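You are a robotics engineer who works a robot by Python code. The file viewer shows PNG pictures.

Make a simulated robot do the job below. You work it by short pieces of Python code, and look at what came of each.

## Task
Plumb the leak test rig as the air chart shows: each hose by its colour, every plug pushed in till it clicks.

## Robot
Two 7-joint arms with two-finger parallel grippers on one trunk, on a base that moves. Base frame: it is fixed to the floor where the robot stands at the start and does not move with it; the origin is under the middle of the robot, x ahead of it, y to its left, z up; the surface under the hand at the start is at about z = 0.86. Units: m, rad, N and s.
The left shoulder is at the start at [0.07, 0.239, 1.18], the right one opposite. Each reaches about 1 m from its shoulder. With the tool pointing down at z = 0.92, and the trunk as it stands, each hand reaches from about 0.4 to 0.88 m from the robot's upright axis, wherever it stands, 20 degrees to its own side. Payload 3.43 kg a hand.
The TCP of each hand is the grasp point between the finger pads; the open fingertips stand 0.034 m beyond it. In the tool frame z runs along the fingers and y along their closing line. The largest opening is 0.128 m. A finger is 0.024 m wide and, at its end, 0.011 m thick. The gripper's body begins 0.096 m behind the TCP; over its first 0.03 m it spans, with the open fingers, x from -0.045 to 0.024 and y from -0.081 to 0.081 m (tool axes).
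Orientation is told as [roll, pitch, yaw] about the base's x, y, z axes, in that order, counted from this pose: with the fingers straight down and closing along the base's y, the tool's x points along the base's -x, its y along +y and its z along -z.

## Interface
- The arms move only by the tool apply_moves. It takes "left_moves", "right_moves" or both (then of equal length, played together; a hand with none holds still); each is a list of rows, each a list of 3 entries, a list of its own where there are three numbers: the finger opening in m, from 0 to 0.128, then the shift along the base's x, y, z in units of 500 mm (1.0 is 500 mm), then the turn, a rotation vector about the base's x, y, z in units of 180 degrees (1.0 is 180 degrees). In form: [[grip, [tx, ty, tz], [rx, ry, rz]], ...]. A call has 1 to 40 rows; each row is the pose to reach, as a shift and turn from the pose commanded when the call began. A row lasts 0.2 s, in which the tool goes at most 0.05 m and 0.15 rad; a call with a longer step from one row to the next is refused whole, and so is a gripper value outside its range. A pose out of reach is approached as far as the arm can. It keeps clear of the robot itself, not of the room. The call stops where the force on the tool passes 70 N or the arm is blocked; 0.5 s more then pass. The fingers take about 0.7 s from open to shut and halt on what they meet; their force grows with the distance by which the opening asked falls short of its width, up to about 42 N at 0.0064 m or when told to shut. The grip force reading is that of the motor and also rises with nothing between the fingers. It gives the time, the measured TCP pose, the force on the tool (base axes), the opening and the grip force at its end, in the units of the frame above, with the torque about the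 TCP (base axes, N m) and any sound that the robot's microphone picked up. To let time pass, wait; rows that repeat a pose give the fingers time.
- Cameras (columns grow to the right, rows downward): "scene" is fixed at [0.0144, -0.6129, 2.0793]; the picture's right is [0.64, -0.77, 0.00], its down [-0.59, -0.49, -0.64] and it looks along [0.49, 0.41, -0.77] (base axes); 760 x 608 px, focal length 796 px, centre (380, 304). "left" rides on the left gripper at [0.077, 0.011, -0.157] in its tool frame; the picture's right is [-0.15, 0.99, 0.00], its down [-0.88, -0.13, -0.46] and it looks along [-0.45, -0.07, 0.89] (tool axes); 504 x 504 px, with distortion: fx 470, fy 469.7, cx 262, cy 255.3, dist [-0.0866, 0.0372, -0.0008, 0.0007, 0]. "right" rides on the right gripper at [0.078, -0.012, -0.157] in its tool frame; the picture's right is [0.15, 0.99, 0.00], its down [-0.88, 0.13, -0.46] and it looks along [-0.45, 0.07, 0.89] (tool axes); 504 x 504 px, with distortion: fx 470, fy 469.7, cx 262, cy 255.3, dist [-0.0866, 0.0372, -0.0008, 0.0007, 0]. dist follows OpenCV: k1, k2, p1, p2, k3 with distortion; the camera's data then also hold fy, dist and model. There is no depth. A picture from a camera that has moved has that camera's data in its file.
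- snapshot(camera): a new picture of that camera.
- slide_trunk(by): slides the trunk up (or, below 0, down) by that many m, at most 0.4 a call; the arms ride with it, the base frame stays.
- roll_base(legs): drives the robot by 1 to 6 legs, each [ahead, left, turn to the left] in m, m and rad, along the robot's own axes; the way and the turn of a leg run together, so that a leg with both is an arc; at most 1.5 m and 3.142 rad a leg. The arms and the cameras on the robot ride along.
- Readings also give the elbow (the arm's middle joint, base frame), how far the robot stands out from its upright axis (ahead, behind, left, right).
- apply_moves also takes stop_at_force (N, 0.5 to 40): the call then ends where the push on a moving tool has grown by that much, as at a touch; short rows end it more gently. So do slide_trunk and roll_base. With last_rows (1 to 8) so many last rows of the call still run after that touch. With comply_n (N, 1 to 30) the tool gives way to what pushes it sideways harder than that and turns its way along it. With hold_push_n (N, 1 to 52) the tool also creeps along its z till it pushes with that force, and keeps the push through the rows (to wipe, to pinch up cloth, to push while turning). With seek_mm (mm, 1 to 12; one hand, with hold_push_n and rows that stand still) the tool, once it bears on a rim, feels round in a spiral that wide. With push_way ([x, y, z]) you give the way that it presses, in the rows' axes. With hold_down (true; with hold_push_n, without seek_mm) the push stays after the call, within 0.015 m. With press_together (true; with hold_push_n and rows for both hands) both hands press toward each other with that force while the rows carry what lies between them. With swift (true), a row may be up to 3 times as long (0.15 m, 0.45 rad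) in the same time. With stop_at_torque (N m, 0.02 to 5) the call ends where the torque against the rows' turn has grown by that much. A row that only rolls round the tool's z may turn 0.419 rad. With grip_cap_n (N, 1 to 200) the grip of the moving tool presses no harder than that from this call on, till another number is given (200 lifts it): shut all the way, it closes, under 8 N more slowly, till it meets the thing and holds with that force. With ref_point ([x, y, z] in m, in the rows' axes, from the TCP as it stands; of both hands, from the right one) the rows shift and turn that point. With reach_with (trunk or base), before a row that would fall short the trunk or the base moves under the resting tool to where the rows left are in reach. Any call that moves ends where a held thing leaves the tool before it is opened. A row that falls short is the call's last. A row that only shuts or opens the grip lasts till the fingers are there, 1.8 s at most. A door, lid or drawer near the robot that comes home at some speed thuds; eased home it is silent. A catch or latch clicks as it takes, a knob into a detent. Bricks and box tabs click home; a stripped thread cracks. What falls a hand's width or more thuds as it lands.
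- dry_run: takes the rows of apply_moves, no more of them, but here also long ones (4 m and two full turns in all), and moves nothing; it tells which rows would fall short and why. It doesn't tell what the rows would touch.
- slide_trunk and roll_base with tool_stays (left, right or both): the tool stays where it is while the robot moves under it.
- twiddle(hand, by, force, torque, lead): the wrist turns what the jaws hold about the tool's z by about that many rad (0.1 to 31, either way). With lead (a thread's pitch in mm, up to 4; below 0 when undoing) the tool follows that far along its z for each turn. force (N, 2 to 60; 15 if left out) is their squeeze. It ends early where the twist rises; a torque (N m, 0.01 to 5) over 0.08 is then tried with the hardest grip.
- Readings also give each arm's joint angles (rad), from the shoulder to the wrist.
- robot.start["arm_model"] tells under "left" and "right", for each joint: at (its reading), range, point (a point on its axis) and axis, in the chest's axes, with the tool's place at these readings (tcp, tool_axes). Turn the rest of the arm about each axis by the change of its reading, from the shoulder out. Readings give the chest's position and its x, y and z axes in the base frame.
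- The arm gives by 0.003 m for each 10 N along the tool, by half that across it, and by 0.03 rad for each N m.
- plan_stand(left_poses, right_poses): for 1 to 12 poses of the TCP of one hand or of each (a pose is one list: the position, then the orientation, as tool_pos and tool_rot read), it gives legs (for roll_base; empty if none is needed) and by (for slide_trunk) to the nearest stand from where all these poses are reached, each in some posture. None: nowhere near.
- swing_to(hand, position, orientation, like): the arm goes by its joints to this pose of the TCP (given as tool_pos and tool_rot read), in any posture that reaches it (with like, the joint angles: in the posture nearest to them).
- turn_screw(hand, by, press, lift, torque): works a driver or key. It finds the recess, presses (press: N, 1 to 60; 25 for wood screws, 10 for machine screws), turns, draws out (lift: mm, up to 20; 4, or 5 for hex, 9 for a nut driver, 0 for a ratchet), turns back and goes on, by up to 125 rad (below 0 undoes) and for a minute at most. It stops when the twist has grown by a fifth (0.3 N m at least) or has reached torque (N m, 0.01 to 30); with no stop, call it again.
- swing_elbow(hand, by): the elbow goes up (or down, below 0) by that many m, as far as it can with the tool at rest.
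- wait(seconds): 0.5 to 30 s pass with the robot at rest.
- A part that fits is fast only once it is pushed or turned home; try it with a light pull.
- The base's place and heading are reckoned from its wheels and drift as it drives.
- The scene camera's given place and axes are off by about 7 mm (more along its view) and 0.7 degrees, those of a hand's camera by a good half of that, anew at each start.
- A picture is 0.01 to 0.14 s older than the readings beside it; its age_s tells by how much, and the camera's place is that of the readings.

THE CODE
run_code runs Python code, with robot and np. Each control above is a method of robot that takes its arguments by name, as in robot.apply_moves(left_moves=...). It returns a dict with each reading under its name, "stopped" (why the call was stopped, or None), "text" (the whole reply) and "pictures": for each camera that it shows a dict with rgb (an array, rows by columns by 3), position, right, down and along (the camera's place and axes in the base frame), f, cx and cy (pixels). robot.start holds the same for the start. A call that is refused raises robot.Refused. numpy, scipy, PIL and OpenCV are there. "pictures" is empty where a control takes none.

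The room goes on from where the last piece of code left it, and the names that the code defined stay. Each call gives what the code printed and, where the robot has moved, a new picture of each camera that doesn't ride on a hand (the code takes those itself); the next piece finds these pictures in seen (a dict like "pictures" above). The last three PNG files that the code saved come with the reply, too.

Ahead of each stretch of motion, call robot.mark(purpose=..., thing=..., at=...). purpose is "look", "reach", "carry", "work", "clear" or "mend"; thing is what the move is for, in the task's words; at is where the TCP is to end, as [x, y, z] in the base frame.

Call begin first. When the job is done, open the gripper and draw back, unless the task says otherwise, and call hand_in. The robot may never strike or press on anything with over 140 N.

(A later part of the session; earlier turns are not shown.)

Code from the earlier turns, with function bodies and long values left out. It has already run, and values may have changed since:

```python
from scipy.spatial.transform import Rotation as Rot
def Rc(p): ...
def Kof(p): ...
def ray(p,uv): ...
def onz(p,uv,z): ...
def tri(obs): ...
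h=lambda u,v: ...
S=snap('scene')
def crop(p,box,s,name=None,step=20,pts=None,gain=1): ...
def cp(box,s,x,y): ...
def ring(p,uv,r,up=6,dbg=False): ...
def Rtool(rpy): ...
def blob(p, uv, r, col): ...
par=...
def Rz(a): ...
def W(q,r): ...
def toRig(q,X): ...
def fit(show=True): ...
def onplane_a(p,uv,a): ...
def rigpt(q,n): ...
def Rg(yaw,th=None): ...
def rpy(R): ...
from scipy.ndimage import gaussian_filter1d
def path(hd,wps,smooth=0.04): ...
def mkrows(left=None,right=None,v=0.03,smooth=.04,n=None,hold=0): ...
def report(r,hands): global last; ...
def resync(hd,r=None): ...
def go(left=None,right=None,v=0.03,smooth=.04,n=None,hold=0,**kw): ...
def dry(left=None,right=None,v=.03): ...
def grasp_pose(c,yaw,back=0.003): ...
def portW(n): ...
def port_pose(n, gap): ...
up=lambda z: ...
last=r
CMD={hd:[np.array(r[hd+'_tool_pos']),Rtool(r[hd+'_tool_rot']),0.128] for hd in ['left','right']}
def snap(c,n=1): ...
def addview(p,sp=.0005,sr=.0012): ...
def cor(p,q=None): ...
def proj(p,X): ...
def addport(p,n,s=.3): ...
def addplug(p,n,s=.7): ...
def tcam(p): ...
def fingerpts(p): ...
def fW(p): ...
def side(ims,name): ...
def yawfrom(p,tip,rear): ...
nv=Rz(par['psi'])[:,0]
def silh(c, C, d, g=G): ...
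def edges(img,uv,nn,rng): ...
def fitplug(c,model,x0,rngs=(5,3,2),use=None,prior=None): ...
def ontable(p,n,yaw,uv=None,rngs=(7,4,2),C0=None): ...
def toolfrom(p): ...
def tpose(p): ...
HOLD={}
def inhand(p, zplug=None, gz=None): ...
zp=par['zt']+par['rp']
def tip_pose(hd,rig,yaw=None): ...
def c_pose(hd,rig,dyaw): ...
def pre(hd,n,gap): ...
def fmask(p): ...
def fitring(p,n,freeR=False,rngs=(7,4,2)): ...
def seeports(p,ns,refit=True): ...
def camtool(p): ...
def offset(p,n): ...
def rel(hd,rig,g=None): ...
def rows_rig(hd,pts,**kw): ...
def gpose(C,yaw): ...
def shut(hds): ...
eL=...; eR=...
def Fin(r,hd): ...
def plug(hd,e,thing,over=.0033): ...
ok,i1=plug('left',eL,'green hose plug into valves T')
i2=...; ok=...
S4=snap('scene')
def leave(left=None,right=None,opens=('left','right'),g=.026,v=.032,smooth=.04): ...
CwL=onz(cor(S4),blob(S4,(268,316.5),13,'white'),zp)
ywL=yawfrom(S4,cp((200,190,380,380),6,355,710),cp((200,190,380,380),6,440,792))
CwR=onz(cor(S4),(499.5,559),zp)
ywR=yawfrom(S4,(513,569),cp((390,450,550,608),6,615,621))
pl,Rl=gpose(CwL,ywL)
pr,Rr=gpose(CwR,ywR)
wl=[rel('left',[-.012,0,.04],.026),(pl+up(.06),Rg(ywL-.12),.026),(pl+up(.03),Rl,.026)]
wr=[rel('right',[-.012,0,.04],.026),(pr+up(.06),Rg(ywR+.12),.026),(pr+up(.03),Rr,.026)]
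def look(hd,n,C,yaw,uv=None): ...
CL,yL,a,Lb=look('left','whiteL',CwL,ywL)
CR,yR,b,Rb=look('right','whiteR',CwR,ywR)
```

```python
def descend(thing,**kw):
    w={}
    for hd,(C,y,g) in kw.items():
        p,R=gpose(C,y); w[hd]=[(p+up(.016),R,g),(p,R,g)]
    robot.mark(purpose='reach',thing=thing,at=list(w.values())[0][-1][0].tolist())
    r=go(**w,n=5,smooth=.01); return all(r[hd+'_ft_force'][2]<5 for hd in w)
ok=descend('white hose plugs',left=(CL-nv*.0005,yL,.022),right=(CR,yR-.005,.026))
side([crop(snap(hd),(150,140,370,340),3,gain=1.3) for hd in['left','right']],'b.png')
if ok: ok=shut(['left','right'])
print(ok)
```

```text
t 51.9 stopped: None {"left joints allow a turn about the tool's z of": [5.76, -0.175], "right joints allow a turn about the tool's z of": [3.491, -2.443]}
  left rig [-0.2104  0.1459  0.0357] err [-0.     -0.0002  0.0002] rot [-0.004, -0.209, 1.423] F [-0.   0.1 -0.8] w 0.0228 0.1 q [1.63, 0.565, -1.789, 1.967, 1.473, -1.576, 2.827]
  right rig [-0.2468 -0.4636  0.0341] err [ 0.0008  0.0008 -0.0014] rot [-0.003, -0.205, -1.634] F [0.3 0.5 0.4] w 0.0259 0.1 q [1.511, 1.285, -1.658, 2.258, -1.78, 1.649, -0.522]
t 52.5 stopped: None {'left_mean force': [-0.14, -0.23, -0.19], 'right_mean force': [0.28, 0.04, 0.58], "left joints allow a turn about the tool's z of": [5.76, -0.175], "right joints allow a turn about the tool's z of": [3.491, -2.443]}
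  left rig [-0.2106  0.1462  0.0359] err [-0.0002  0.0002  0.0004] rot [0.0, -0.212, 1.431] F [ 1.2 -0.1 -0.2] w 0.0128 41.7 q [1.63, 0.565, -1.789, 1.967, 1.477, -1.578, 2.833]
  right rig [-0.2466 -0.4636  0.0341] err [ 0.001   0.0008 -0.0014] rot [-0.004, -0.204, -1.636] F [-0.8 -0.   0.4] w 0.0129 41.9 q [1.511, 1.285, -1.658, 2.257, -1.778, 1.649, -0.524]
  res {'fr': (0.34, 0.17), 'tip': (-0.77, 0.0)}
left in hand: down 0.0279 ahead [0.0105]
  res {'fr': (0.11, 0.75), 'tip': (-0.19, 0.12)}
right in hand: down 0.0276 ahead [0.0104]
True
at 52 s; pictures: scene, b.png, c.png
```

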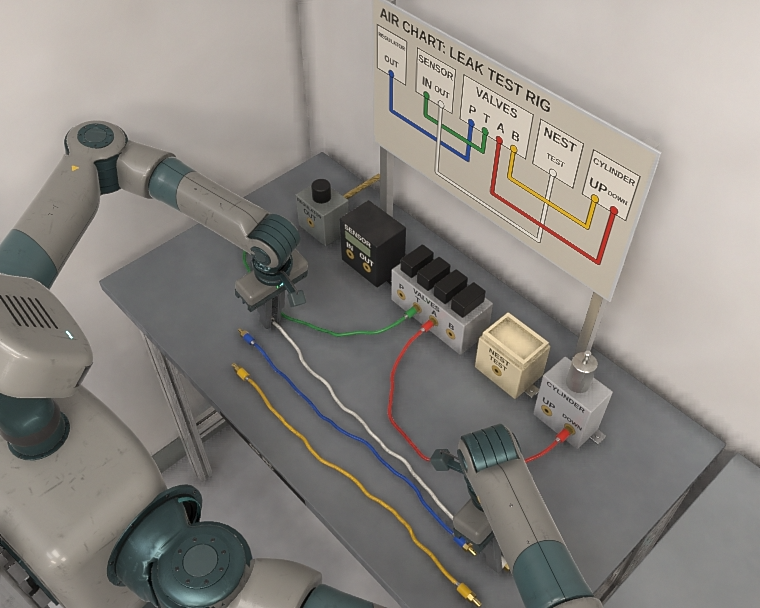

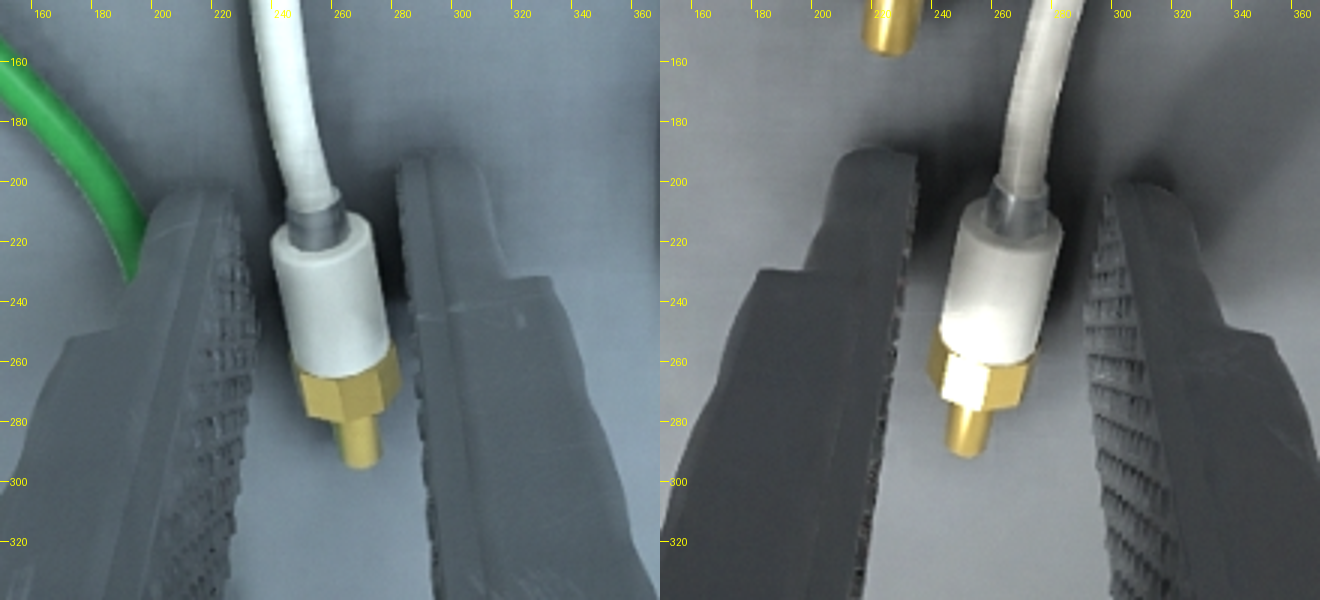

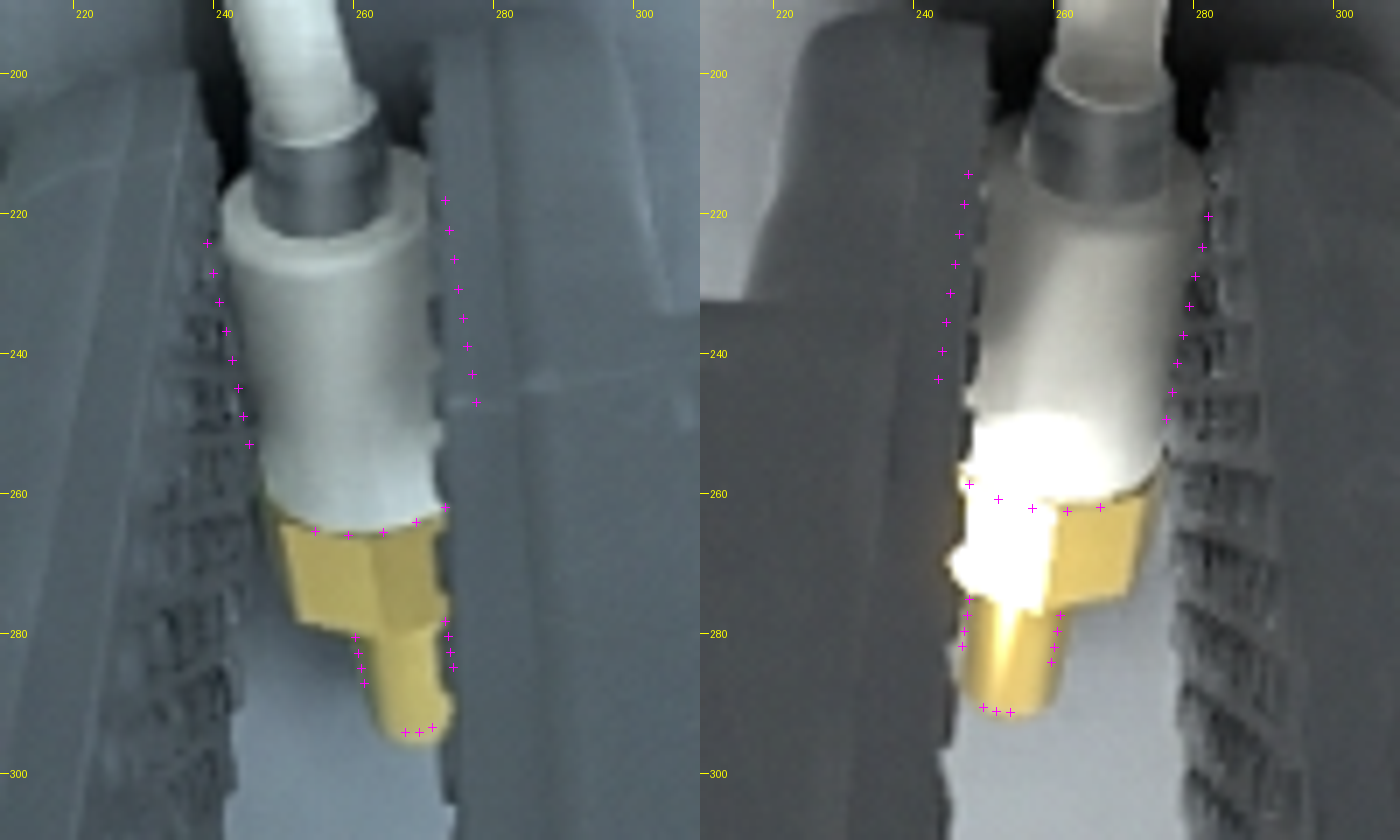

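```python
HOLD['right']['C'][1]+=.0004
bO=rigpt(par,'out')[1];bN=rigpt(par,'nest')[1]
def sync(left,right,v=.03,smooth=.04):
    # both hands pass their waypoints at the same time
    Ks={}
    for hd,wps in [('left',left),('right',right)]:
        p0,Ra_,g0=CMD[hd];K=[np.r_[0,0,0,0,0,0,g0]]
        for p,R,g in wps:K.append(np.r_[np.array(p)-p0,Rot.from_matrix(R@Ra_.T).as_rotvec(),g])
        Ks[hd]=np.array(K)
    c=np.max([np.maximum(np.linalg.norm(np.diff(K,axis=0)[:,:3],axis=1),np.linalg.norm(np.diff(K,axis=0)[:,3:6],axis=1)/3) for K in Ks.values()],0); s=np.r_[0,np.cumsum(c)]
    n=int(min(40,np.ceil(s[-1]/v)));w=np.minimum(1,np.minimum(np.arange(n)+1,n-np.arange(n))/3.); f=np.cumsum(w)/w.sum();out={}
    for hd,K in Ks.items():
        t=np.linspace(0,s[-1],401); D=np.array([np.interp(t,s,K[:,i]) for i in range(7)]).T
        E=np.r_[2*D[0]-D[:0:-1],D,2*D[-1]-D[-2::-1]]; D=gaussian_filter1d(E,smooth/3/s[-1]*400,axis=0)[400:801]
        X=np.array([np.interp(f*400,np.arange(401),D[:,i]) for i in range(7)]).T
        out[hd+'_moves']=[[float(np.clip(x[6],0,.128)),(x[:3]/.5).tolist(),(x[3:6]/np.pi).tolist()] for x in X]
    t=robot.dry_run(**out)['text'];print(t);assert 'every row is in reach' in t
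    r=robot.apply_moves(**out);CMD['left']=list(left[-1]);CMD['right']=list(right[-1]);report(r,['left','right']);return r
robot.mark(purpose='carry',thing='white hose to sensor OUT and nest TEST',at=pre('left','out',.008)[0].tolist())
cl=lambda q,y:(*c_pose('left',q,y),0);cr=lambda q,y:(*c_pose('right',q,y),0)
r=sync([cl([-.2,.15,.07],82),cl([-.105,.125,.09],38),cl([-.064,bO,.045],0),(*pre('left','out',.008),0)],
       [cr([-.235,-.46,.07],-80),cr([-.115,-.37,.1],-40),cr([-.064,bN,.045],0),(*pre('right','nest',.008),0)])
Lc=snap('left');Rc_=snap('right')
crop(Lc,(0,0,504,504),2,'a.png',step=50,pts=proj(cor(Lc),[portW(n) for n in ['in','out']]));crop(Rc_,(0,0,504,504),2,'b.png',step=50,pts=proj(cor(Rc_),[portW('nest')]))
seeports(Lc,['in','out','P'],False);seeports(Rc_,['nest']);eL=offset(Lc,'out');eR=offset(Rc_,'nest')
```

```text
every row is in reach
t 56.9 stopped: None {"left joints allow a turn about the tool's z of": [4.014, -1.92], "right joints allow a turn about the tool's z of": [5.061, -1.047]}
  left rig [-0.0505  0.1025  0.0664] err [-0.0003  0.0001  0.0006] rot [-0.001, -0.205, -0.123] F [-0.5  0.  -0.4] w 0.0128 42.1 q [1.632, 0.45, -1.71, 1.562, 1.447, -1.344, 1.012]
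  right rig [-0.0498 -0.2411  0.0643] err [ 0.0004  0.0008 -0.0013] rot [0.002, -0.21, -0.126] F [ 0.5 -0.3 -0.7] w 0.0129 41.6 q [1.562, 0.737, -1.606, 1.785, -1.784, 1.45, -1.951]
 ring in off mm [0.87 0.81] n 63 res 0.02
 ring out off mm [0.73 0.82] n 23 res 0.0
 ring P off mm [0.2  0.96] n 63 res 0.09
 ring nest off mm [ 0.24 -1.19] n 24 res 0.09
rms 0.5534750703024388 [('right', 'redR', array([-1.9, -1. ]))]
{'x0': 0.8204, 'psi': -0.1257, 'zt': 0.8605, 'hp': 0.0379, 'rp': 0.0075, 'dp': 0.044} view [-0.1  0.5 -0.1 -0.3 -0.1 -0. ]
 ring out off mm [ 0.08 -0.03] n 23 res 0.01
 port-tip (in,left,up) mm [ 7.6   0.79 -0.08] dir [ 1.      0.0051 -0.0032]
 ring nest off mm [-0.03 -0.04] n 24 res 0.05
 port-tip (in,left,up) mm [ 9.27 -1.3   0.47] dir [1.     0.0006 0.    ]
at 57 s; pictures: scene, a.png, b.png
```

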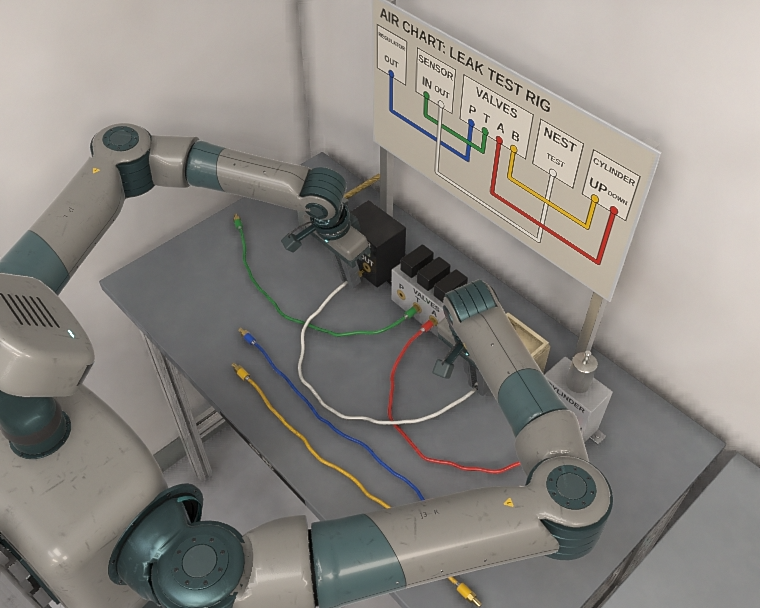

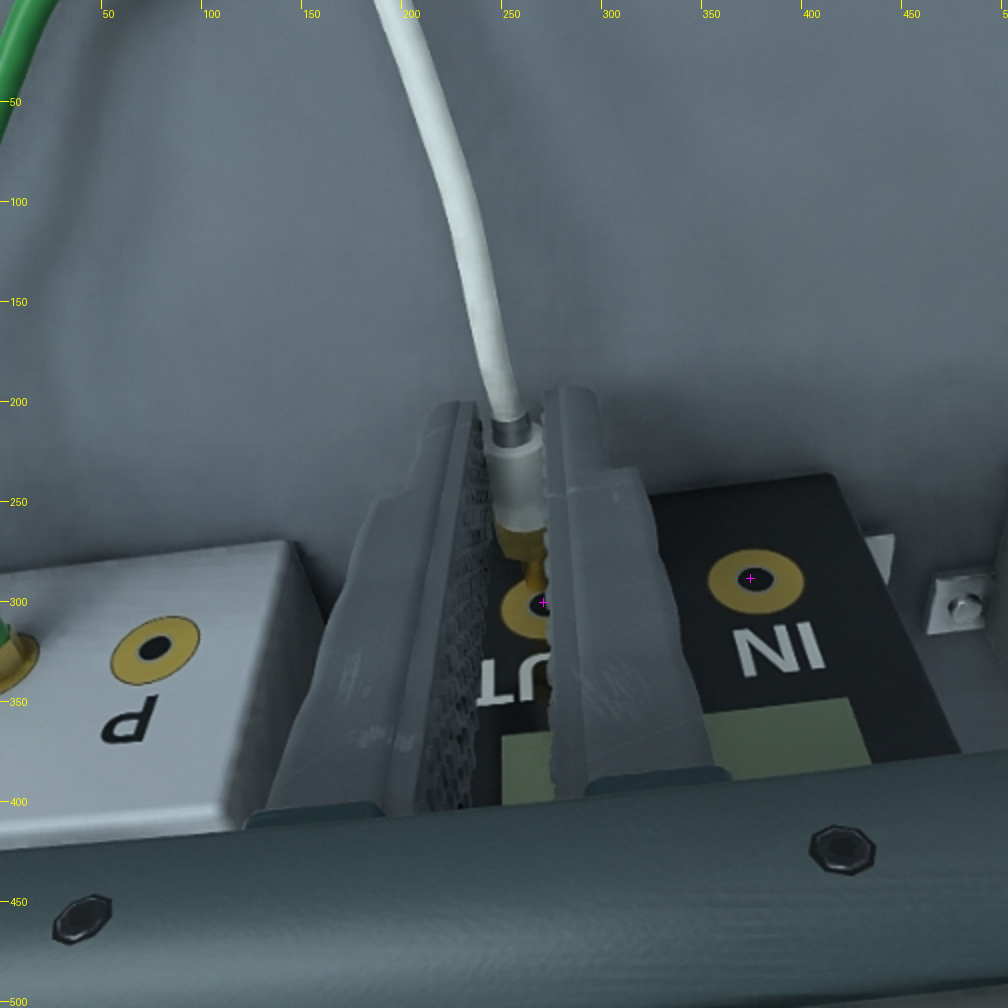

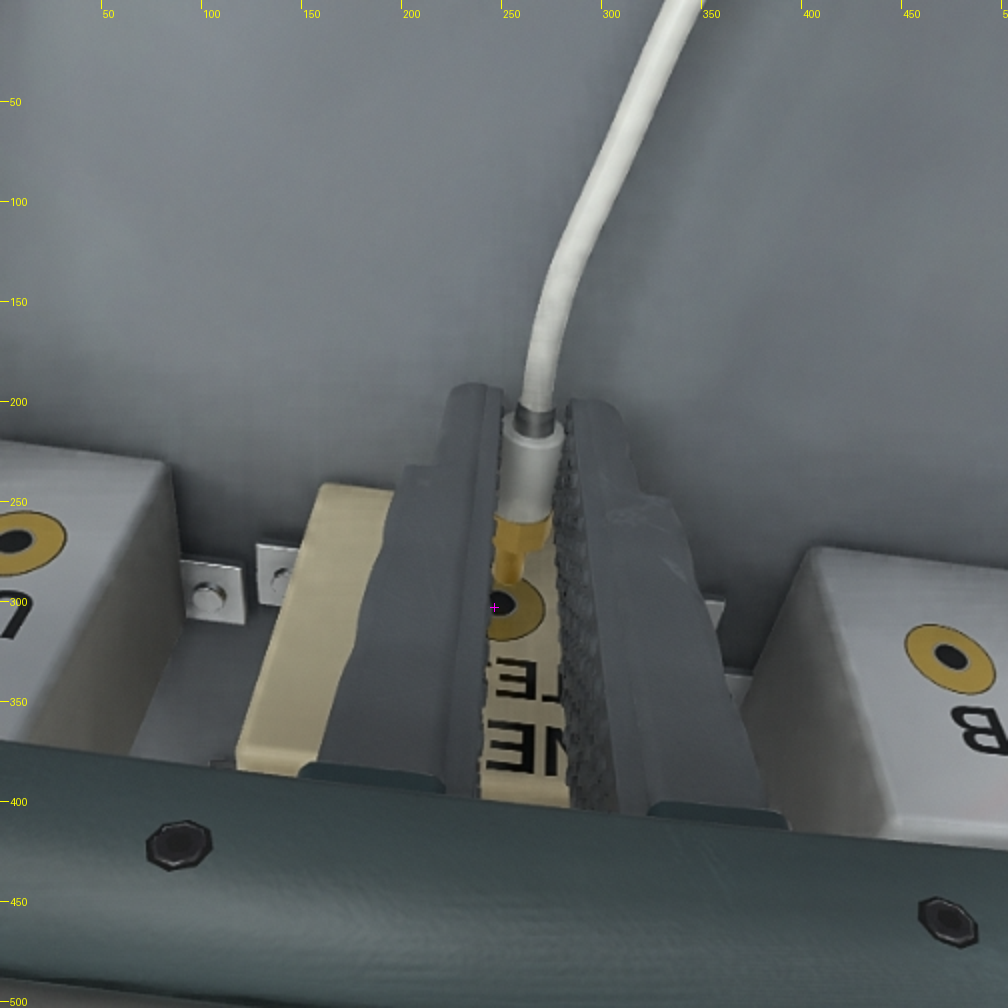

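```python
seeports(Rc_,['B','up']);eL=offset(Lc,'out');eR=offset(Rc_,'nest')
ok,i1=plug('left',eL,'white hose plug into sensor OUT');i2=[]
if ok: ok,i2=plug('right',eR,'white hose plug into nest TEST')
side(i1+i2,'a.png');S5=snap('scene');crop(S5,(200,190,300,290),10,'b.png');crop(S5,(210,270,460,500),4,'c.png')
```

```text
ring B off mm [ 1.5  -0.03] n 63 res 0.12
 ring up off mm [-0.44 -0.22] n 34 res 0.0
rms 0.5585396587191788 [('right', 'redR', array([-1.9, -1. ]))]
{'x0': 0.8202, 'psi': -0.126, 'zt': 0.8605, 'hp': 0.038, 'rp': 0.0074, 'dp': 0.0439} view [-0.5  0.6  0.4 -0.2 -0.4 -0. ]
 ring out off mm [ 0.08 -0.03] n 23 res 0.01
 port-tip (in,left,up) mm [ 7.52  0.8  -0.13] dir [ 1.      0.0055 -0.0032]
 ring nest off mm [-0.16  0.01] n 23 res 0.01
 port-tip (in,left,up) mm [ 8.64 -1.47  0.84] dir [1.     0.0007 0.    ]
t 59.4 stopped: None {"left joints allow a turn about the tool's z of": [3.84, -2.094], 'heard': 'snap'}
  left rig [-0.0302  0.1028  0.0671] err [-0.0047  0.0002  0.0014] rot [-0.002, -0.195, -0.124] F [-11.1  -0.1   2.3] w 0.0128 41.4 q [1.635, 0.414, -1.719, 1.457, 1.484, -1.333, 0.937]
t 60.3 stopped: None {"left joints allow a turn about the tool's z of": [3.84, -2.094]}
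  left rig [-0.0305  0.103   0.0672] err [ 0.0026 -0.0006  0.0015] rot [-0.002, -0.211, -0.124] F [4.5 1.5 1.8] w 0.0128 42.1 q [1.637, 0.424, -1.721, 1.487, 1.464, -1.326, 0.962]
white hose plug into sensor OUT HOLDS
t 62.7 stopped: None {"right joints allow a turn about the tool's z of": [5.061, -0.873], 'heard': 'snap'}
  right rig [-0.0274 -0.2431  0.067 ] err [-0.0032  0.0008  0.0006] rot [-0.002, -0.199, -0.122] F [-12.3  -1.    1.9] w 0.0129 41.9 q [1.564, 0.707, -1.6, 1.691, -1.765, 1.452, -2.019]
t 63.7 stopped: None {"right joints allow a turn about the tool's z of": [5.061, -0.873]}
  right rig [-0.0282 -0.2416  0.0671] err [0.0043 0.0013 0.0007] rot [0.0, -0.216, -0.122] F [ 5.8  2.1 -0.4] w 0.0129 41.9 q [1.576, 0.717, -1.621, 1.719, -1.775, 1.429, -1.997]
white hose plug into nest TEST HOLDS
at 64 s; pictures: scene, a.png, b.png, c.png
```

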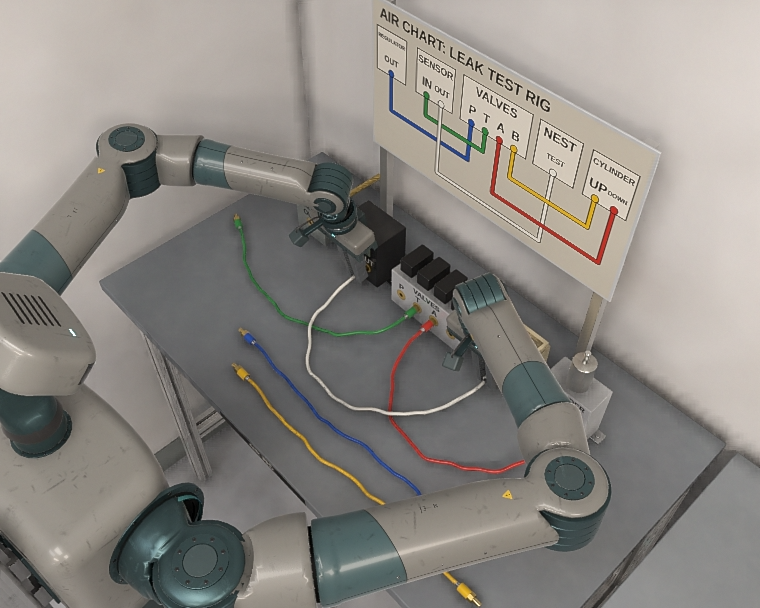

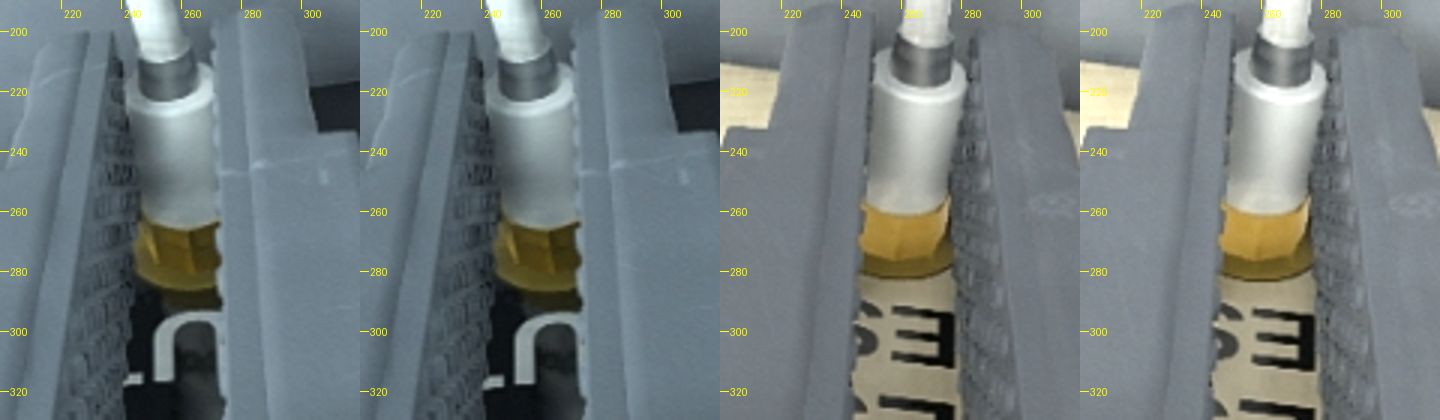

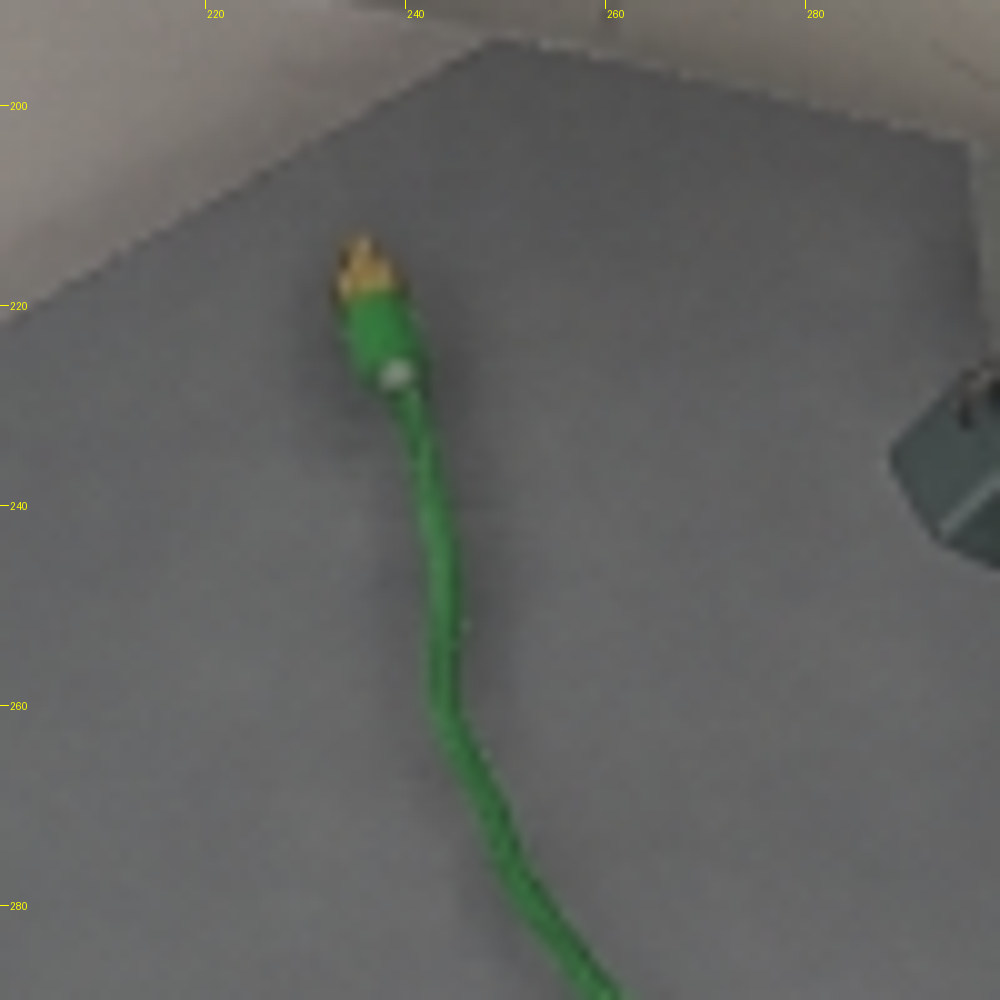

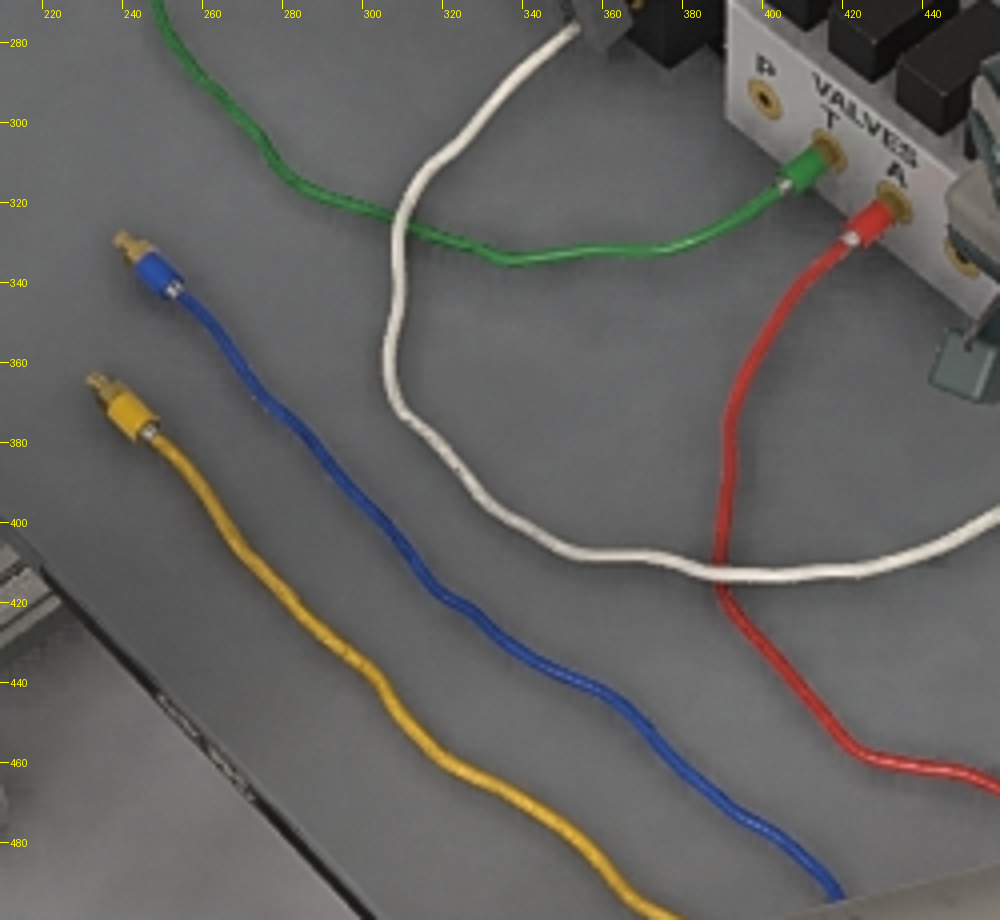

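```python
def shut(hds):
    r=robot.apply_moves(**{hd+'_moves':[[0,[0,0,0],[0,0,0]]] for hd in hds})
    for hd in hds: CMD[hd][2]=0.
    report(r,hds); ims=[]
    for hd in hds:
        p=snap(hd); z=(2*CMD[hd][0][2]+p['tp'][2]+toolfrom(p)[0][2])/4; ims.append(inhand(p,gz=z-zp+.0003)); HOLD[hd]['C'][1]+={'left':.0002,'right':.0001}[hd]
    side(ims,'c.png')
    return all(.0115<r[hd+'_grip_width']<.0145 and r[hd+'_finger_force']>25 for hd in hds)
bx=(200,190,300,290)
CgL=onz(cor(S5),blob(S5,(238,222.5),13,'green'),zp);ygL=yawfrom(S5,cp(bx,10,358,245),cp(bx,10,400,380));print(toRig(par,CgL))
CbR,ybR,_=ontable(Rb,'blueR',np.radians(-95),uv=blob(Rb,(250,53),40,'blue'))
CyR,yyR,_=ontable(Rb,'yellowR',np.radians(-96),uv=blob(Rb,(105,152),34,'yellow'))
CbL,ybL,_=ontable(Lb,'blueL',np.radians(83),uv=blob(Lb,(382,145),34,'blue'))
pl,Rl=gpose(CgL,ygL);pr,Rr=gpose(CbR,ybR)
wl=[rel('left',[-.012,0,.04],.026),(pl+up(.06),Rg(ygL-.12),.028),(pl+up(.03),Rl,.028)]
wr=[rel('right',[-.012,0,.04],.026),(pr+up(.06),Rg(ybR+.12),.026),(pr+up(.03),Rr,.026)]
dry(left=wl+[(pl,Rl,.026)],right=wr+[(pr,Rr,.026)])
robot.mark(purpose='reach',thing='green hose plug and blue hose plug',at=pl.tolist())
r=leave(wl,wr)
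CL,yL,a,Ld=look('left','greenL',CgL,ygL);CR,yR,b,Rd=look('right','blueR',CbR,ybR)
side([a,b],'a.png');side([crop(Ld,(0,0,504,400),1,step=50),crop(Rd,(0,0,504,400),1,step=50)],'b.png')
```

```text
len 0.04398239189149343 yaw 58.12883605924419
[-0.0969  0.4084  0.0074]
  res {'tip': (-0.5, 0.05), 'fr': (0.2, 0.08), 'sl': (0.19, 0.06), 'st': (-0.37, 0.11)}
blueR [-0.2675 -0.4097  0.0074] shift [0.0005 0.0011 0.    ] yaw -96.86403215027872 -95.0
  res {'tip': (0.7, 0.67), 'fr': (-0.08, 0.15), 'sl': (-0.04, 0.19), 'st': (0.04, 0.71)}
yellowR [-0.3208 -0.4757  0.0074] shift [ 0.0002 -0.0032  0.    ] yaw -95.68771019987383 -96.00000000000001
  res {'tip': (-0.24, 0.05), 'fr': (0.15, 0.1), 'sl': (0.13, 0.08), 'st': (-0.1, 0.1)}
blueL [-0.2672  0.1398  0.0074] shift [ 0.0004 -0.0027  0.    ] yaw 83.38536955060977 83.0
every row is in reach
t 69.6 stopped: stopped in row 19 (left hand): the arm was blocked (forearm on something outside); the commanded pose is now the measured one {"left joints allow a turn about the tool's z of": [4.538, -1.396], "right joints allow a turn about the tool's z of": [3.316, -2.443], 'the left forearm leant on something, up to 67 N': '', 'hardest press of base, trunk or arm so far': '66 N', 'stops so far': 1, 'stopped in row 19 (left hand)': 'the arm was blocked (forearm on something outside); the commanded pose is now the measured one'}
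  left rig [-0.0948  0.3591  0.0987] err [ 0.0011 -0.0409  0.0332] rot [-0.01, -0.218, 0.855] F [ 0.3 -0.1 -0.3] w 0.0257 0.0 q [1.702, 0.838, -1.749, 1.569, 1.442, -1.478, 1.593]
  right rig [-0.2575 -0.3958  0.0934] err [0.0105 0.0028 0.0279] rot [0.007, -0.202, -1.504] F [ 0.4  0.3 -0.6] w 0.0258 0.1 q [1.623, 1.124, -1.6, 2.353, -1.632, 1.756, -0.421]
  res {'tip': (0.88, 0.09), 'fr': (-0.61, 0.49), 'sl': (0.41, 0.67), 'st': (-0.11, 0.69)}
greenL [-0.0988  0.4045  0.0074] shift [ 0.0009 -0.0038  0.    ] yaw 64.96978449138496 58.12883605924419
  moved [-0.0023 -0.0037 -0.    ] cam err [ 0.0015 -0.0405  0.0329] tool err [ 0.0011 -0.0409  0.0332]
  res {'tip': (-0.12, 0.04), 'fr': (0.04, 0.06), 'sl': (0.13, 0.13), 'st': (0.56, 0.17)}
blueR [-0.2633 -0.4099  0.0074] shift [0.0006 0.0029 0.    ] yaw -94.04943150902066 -96.86403215027872
  moved [ 0.0041 -0.0007  0.    ] cam err [0.009  0.0026 0.0277] tool err [0.0105 0.0028 0.0279]
at 70 s; hardest press of base, trunk or arm so far: 66 N; pictures: scene, a.png, b.png
```

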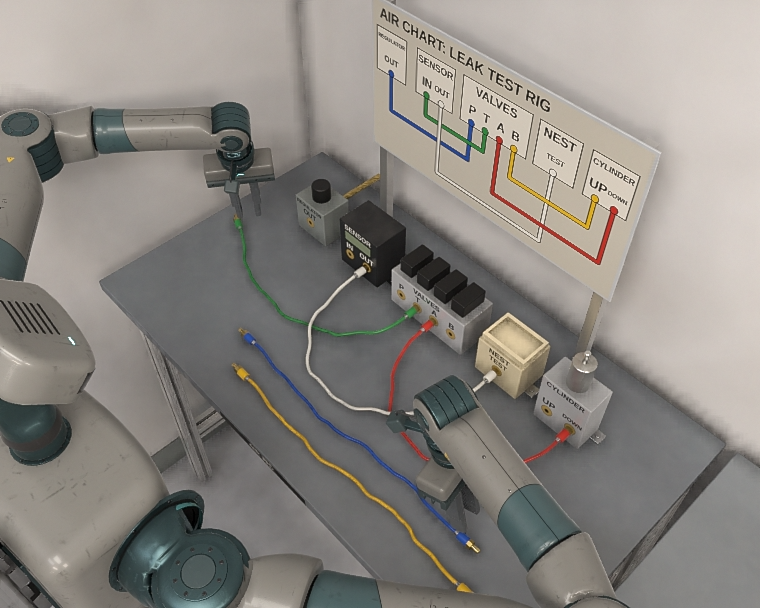

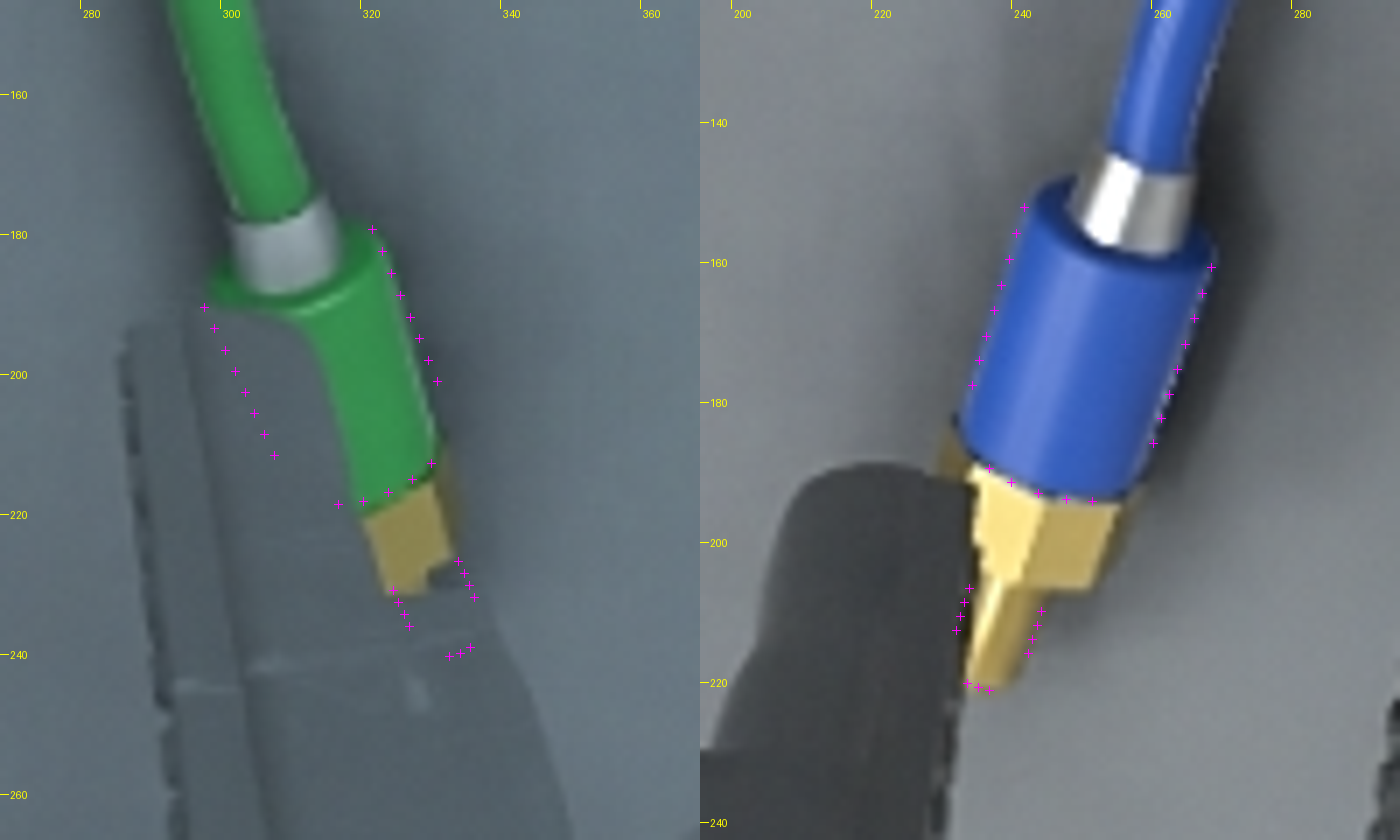

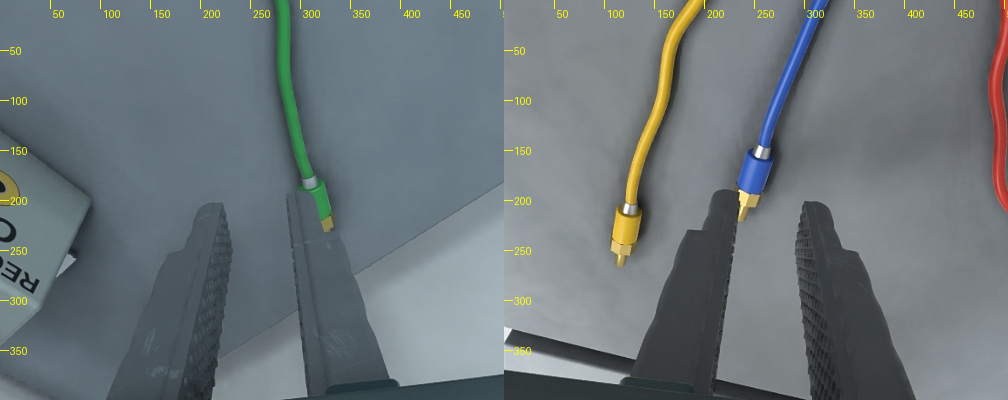

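```python
print(last['text'])
S6=snap('scene');crop(S,(70,380,250,540),6,'a.png',gain=1.5);crop(S6,(0,0,400,330),3,'b.png',step=50)
for uv in [h(210,1026),h(290,972),h(375,915)]:
    X=onz(cor(S),uv,0);print('skirting foot',X,toRig(par,X))
o,v=ray(cor(S),h(606,150));o=toRig(par,o);v=v@Rz(par['psi'])
for a in(.2,.22,.25,.3):print('corner',o+v*(a-o[0])/v[0])
print('elbow',toRig(par,last['left_elbow']),toRig(par,last['right_elbow']))
```

```text
time: 69.6
left_tool_pos: [0.7713, 0.3682, 0.9592]
left_tool_rot: [-0.01, -0.218, 0.855]
left_ft_force: [0.3, -0.1, -0.3]
left_ft_torque: [-0.04, 0.0, 0.01]
left_grip_width: 0.0257
left_finger_force: 0.0
left_joint angles: [1.702, 0.838, -1.749, 1.569, 1.442, -1.478, 1.593]
left_elbow: [0.4578, 0.5351, 1.2122]
right_tool_pos: [0.515, -0.3603, 0.9539]
right_tool_rot: [0.007, -0.202, -1.504]
right_ft_force: [0.4, 0.3, -0.6]
right_ft_torque: [-0.01, 0.0, 0.03]
right_grip_width: 0.0258
right_finger_force: 0.1
right_joint angles: [1.623, 1.124, -1.6, 2.353, -1.632, 1.756, -0.421]
right_elbow: [0.3645, -0.6126, 1.1887]
left joints allow a turn about the tool's z of: [4.538, -1.396]
right joints allow a turn about the tool's z of: [3.316, -2.443]
the left forearm leant on something, up to 67 N
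trunk travel left (down, up): [-0.658, 0.282]
robot x, y, heading: [0.0818, 0.0031, 0.004]
stands out: [0.739, 0.299, 0.609, 0.686]
chest position: [0.0825, -0.0073, 1.1779]
chest axes: [[1.0, -0.0003, -0.0011], [0.0003, 1.0, 0.0058], [0.0011, -0.0058, 1.0]]
hardest press of base, trunk or arm so far: 66 N
stops so far: 1
stopped in row 19 (left hand): the arm was blocked (forearm on something outside); the commanded pose is now the measured one
skirting foot [0.2858 0.6052 0.    ] [-0.6062  0.5333 -0.8605]
skirting foot [0.4101 0.5844 0.    ] [-0.4803  0.5283 -0.8605]
skirting foot [0.5485 0.5608 0.    ] [-0.3401  0.5222 -0.8605]
corner [0.2    0.5288 0.1811]
corner [0.22   0.5557 0.1588]
corner [0.25   0.596  0.1253]
corner [0.3    0.6631 0.0696]
elbow [-0.4268  0.4853  0.3517] [-0.3751 -0.665   0.3282]
at 70 s; hardest press of base, trunk or arm so far: 66 N; pictures: a.png, b.png
```

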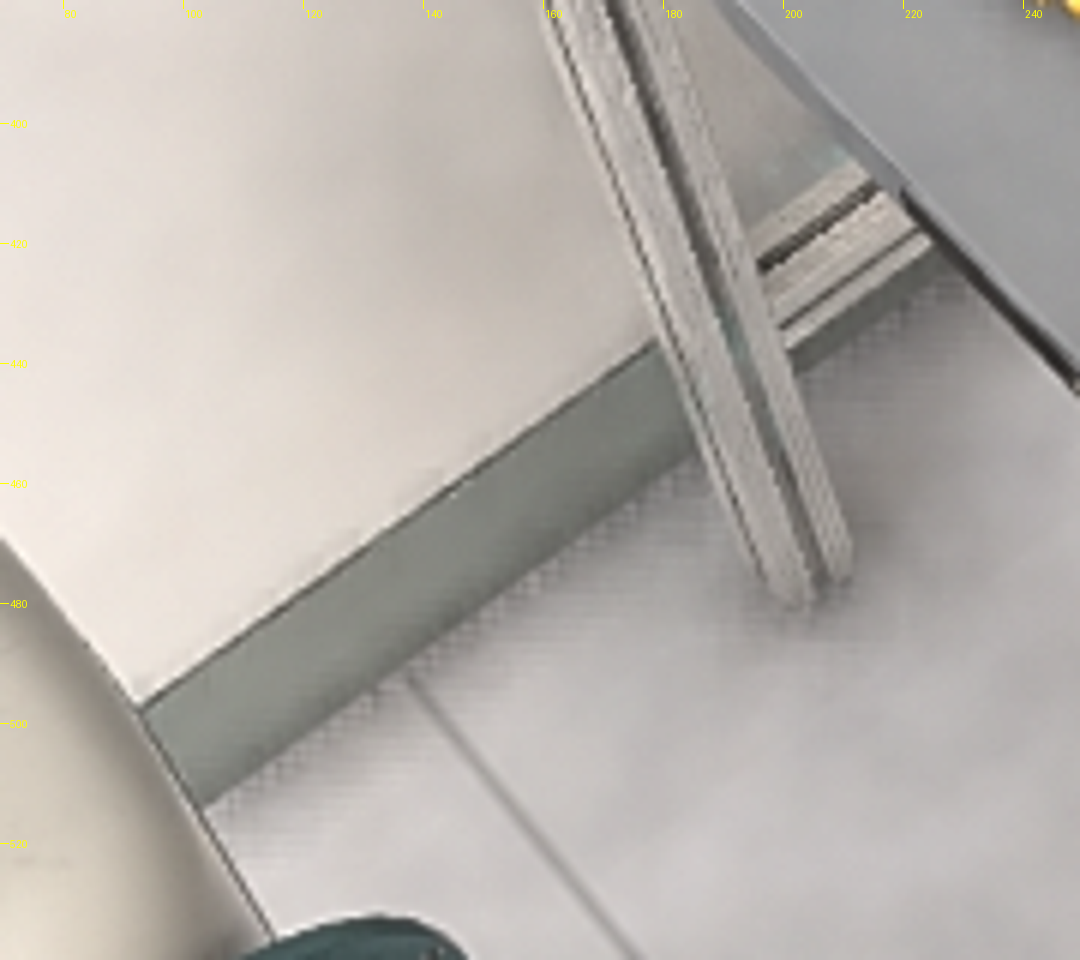

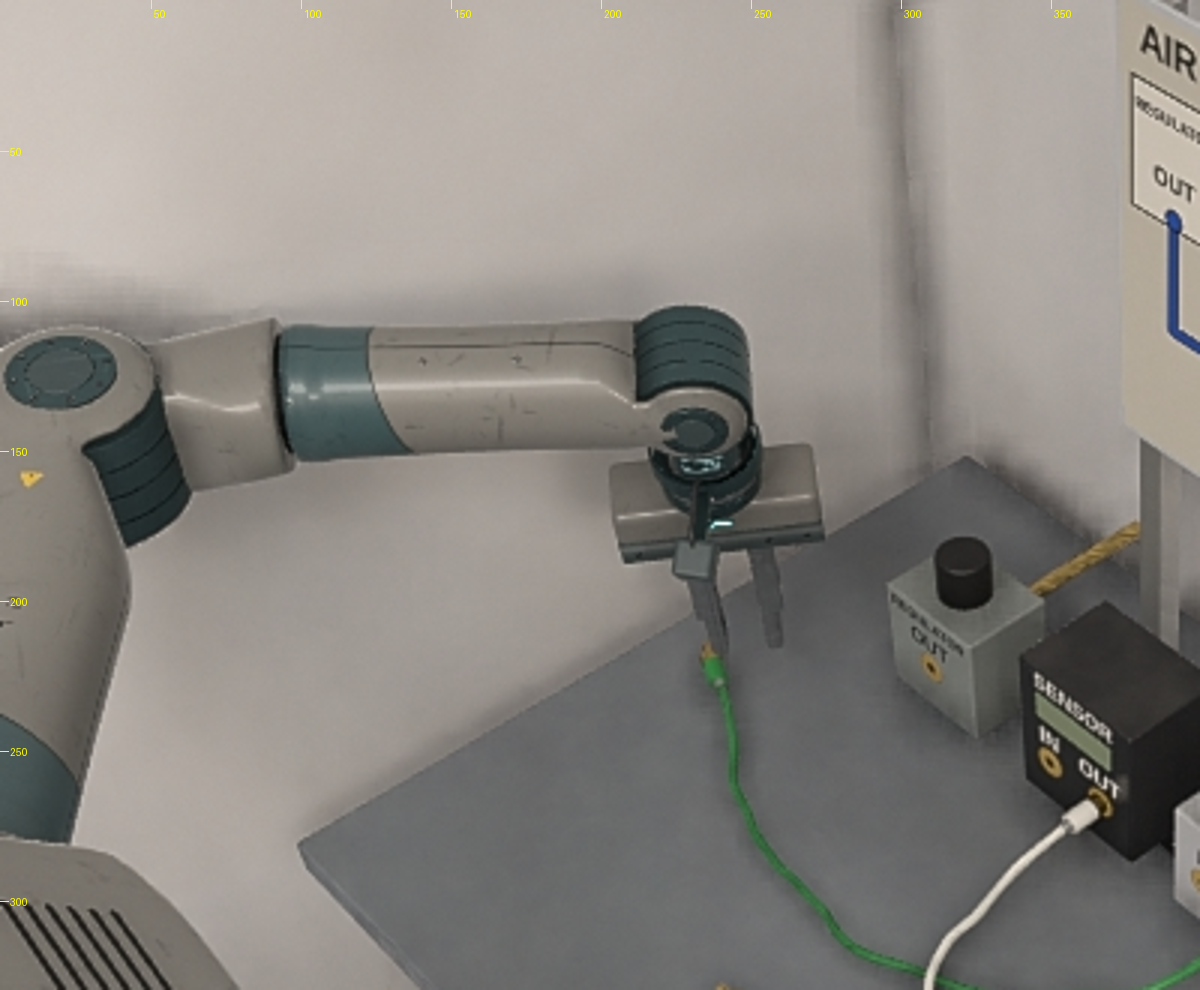

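```python
robot.mark(purpose='mend',thing='left elbow away from the wall',at=list(last['left_tool_pos']))
r=robot.swing_elbow(hand='left',by=0.17);last=r;print(r['text']);print('elbow',toRig(par,r['left_elbow']))
Le=snap('left');Re=snap('right')
for p,q in [(Le,Ld),(Re,Rd)]: print(tpose(p)[0],tpose(q)[0],rpy(tpose(p)[1]))
```

```text
time: 71.0
left_tool_pos: [0.7707, 0.364, 0.956]
left_tool_rot: [-0.01, -0.217, 0.857]
left_ft_force: [-0.4, -0.5, -0.7]
left_ft_torque: [0.01, -0.05, -0.01]
left_grip_width: 0.0257
left_finger_force: 0.0
left_joint angles: [1.705, 0.826, -1.758, 1.573, 1.445, -1.477, 1.613]
left_elbow: [0.4638, 0.5324, 1.2131]
left hand out of reach, approached as far as the arm can: row 1
right_tool_pos: [0.5156, -0.3595, 0.9544]
right_tool_rot: [0.005, -0.203, -1.504]
right_ft_force: [0.2, -0.4, 0.0]
right_ft_torque: [0.04, -0.02, 0.01]
right_grip_width: 0.0258
right_finger_force: 0.0
right_joint angles: [1.62, 1.127, -1.6, 2.347, -1.635, 1.752, -0.428]
right_elbow: [0.364, -0.6122, 1.1879]
the left forearm leant on something, up to 56 N
trunk travel left (down, up): [-0.658, 0.282]
robot x, y, heading: [0.082, 0.0032, 0.004]
stands out: [0.74, 0.299, 0.608, 0.684]
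chest position: [0.0839, -0.0052, 1.177]
chest axes: [[1.0, -0.0007, -0.0015], [0.0007, 1.0, 0.0029], [0.0015, -0.0029, 1.0]]
hardest press of base, trunk or arm so far: 66 N
stops so far: 2
stopped (left hand): the arm was blocked (forearm on something outside); the commanded pose is now the measured one
elbow [-0.4205  0.4834  0.3526]
[0.7712 0.3636 0.9559] [0.7715 0.3684 0.9591] [-0.0083 -0.2158  0.8567]
[ 0.5142 -0.3591  0.9539] [ 0.5142 -0.3604  0.9538] [ 0.0016 -0.2042 -1.5021]
at 71 s; hardest press of base, trunk or arm so far: 66 N; pictures: scene
```

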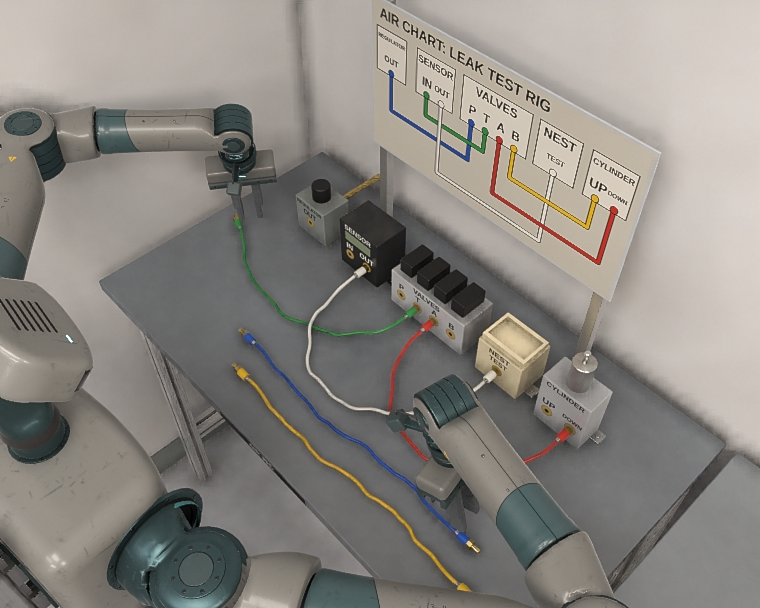

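```python
for p in (Le,Re):
    hd=p['cam'];CMD[hd][0]=tpose(p)[0];CMD[hd][1]=Rtool((rpy(tpose(p)[1])+rpy(p['tR']))/2);CMD[hd][2]=.026
w=rel('left',[.022,-.025,0],.026)
robot.mark(purpose='mend',thing='left elbow away from the wall',at=w[0].tolist())
r=go(left=[w],n=4);print(r['text']);print('elbow',toRig(par,r['left_elbow']))
```

```text
t 72.4 stopped: None {"left joints allow a turn about the tool's z of": [4.538, -1.396], 'the left forearm leant on something, up to 21 N': '', 'hardest press of base, trunk or arm so far': '66 N', 'stops so far': 2}
  left rig [-0.0722  0.3306  0.0952] err [ 0.0002  0.0011 -0.0002] rot [-0.009, -0.213, 0.857] F [1.1 0.7 0.1] w 0.0257 0.0 q [1.693, 0.752, -1.742, 1.518, 1.449, -1.487, 1.628]
time: 72.4
left_tool_pos: [0.7901, 0.3371, 0.9557]
left_tool_rot: [-0.009, -0.213, 0.857]
left_ft_force: [1.2, 0.6, 0.1]
left_ft_torque: [0.01, -0.01, 0.0]
left_grip_width: 0.0257
left_finger_force: 0.0
left_joint angles: [1.693, 0.752, -1.742, 1.518, 1.449, -1.487, 1.628]
left_elbow: [0.4834, 0.5109, 1.2137]
right_tool_pos: [0.5167, -0.3598, 0.9531]
right_tool_rot: [0.005, -0.203, -1.504]
right_ft_force: [0.4, -0.2, 0.8]
right_ft_torque: [0.03, 0.04, 0.0]
right_grip_width: 0.0258
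right_finger_force: 0.0
right_joint angles: [1.621, 1.134, -1.6, 2.354, -1.635, 1.752, -0.429]
right_elbow: [0.3599, -0.6155, 1.1871]
left joints allow a turn about the tool's z of: [4.538, -1.396]
the left forearm leant on something, up to 21 N
trunk travel left (down, up): [-0.658, 0.282]
robot x, y, heading: [0.0818, 0.003, 0.004]
stands out: [0.759, 0.299, 0.588, 0.682]
chest position: [0.0859, -0.0008, 1.1779]
chest axes: [[1.0, -0.0007, -0.0039], [0.0007, 1.0, 0.0003], [0.0039, -0.0003, 1.0]]
hardest press of base, trunk or arm so far: 66 N
stops so far: 2
elbow [-0.3983  0.4645  0.3532]
at 72 s; hardest press of base, trunk or arm so far: 66 N; pictures: scene
```

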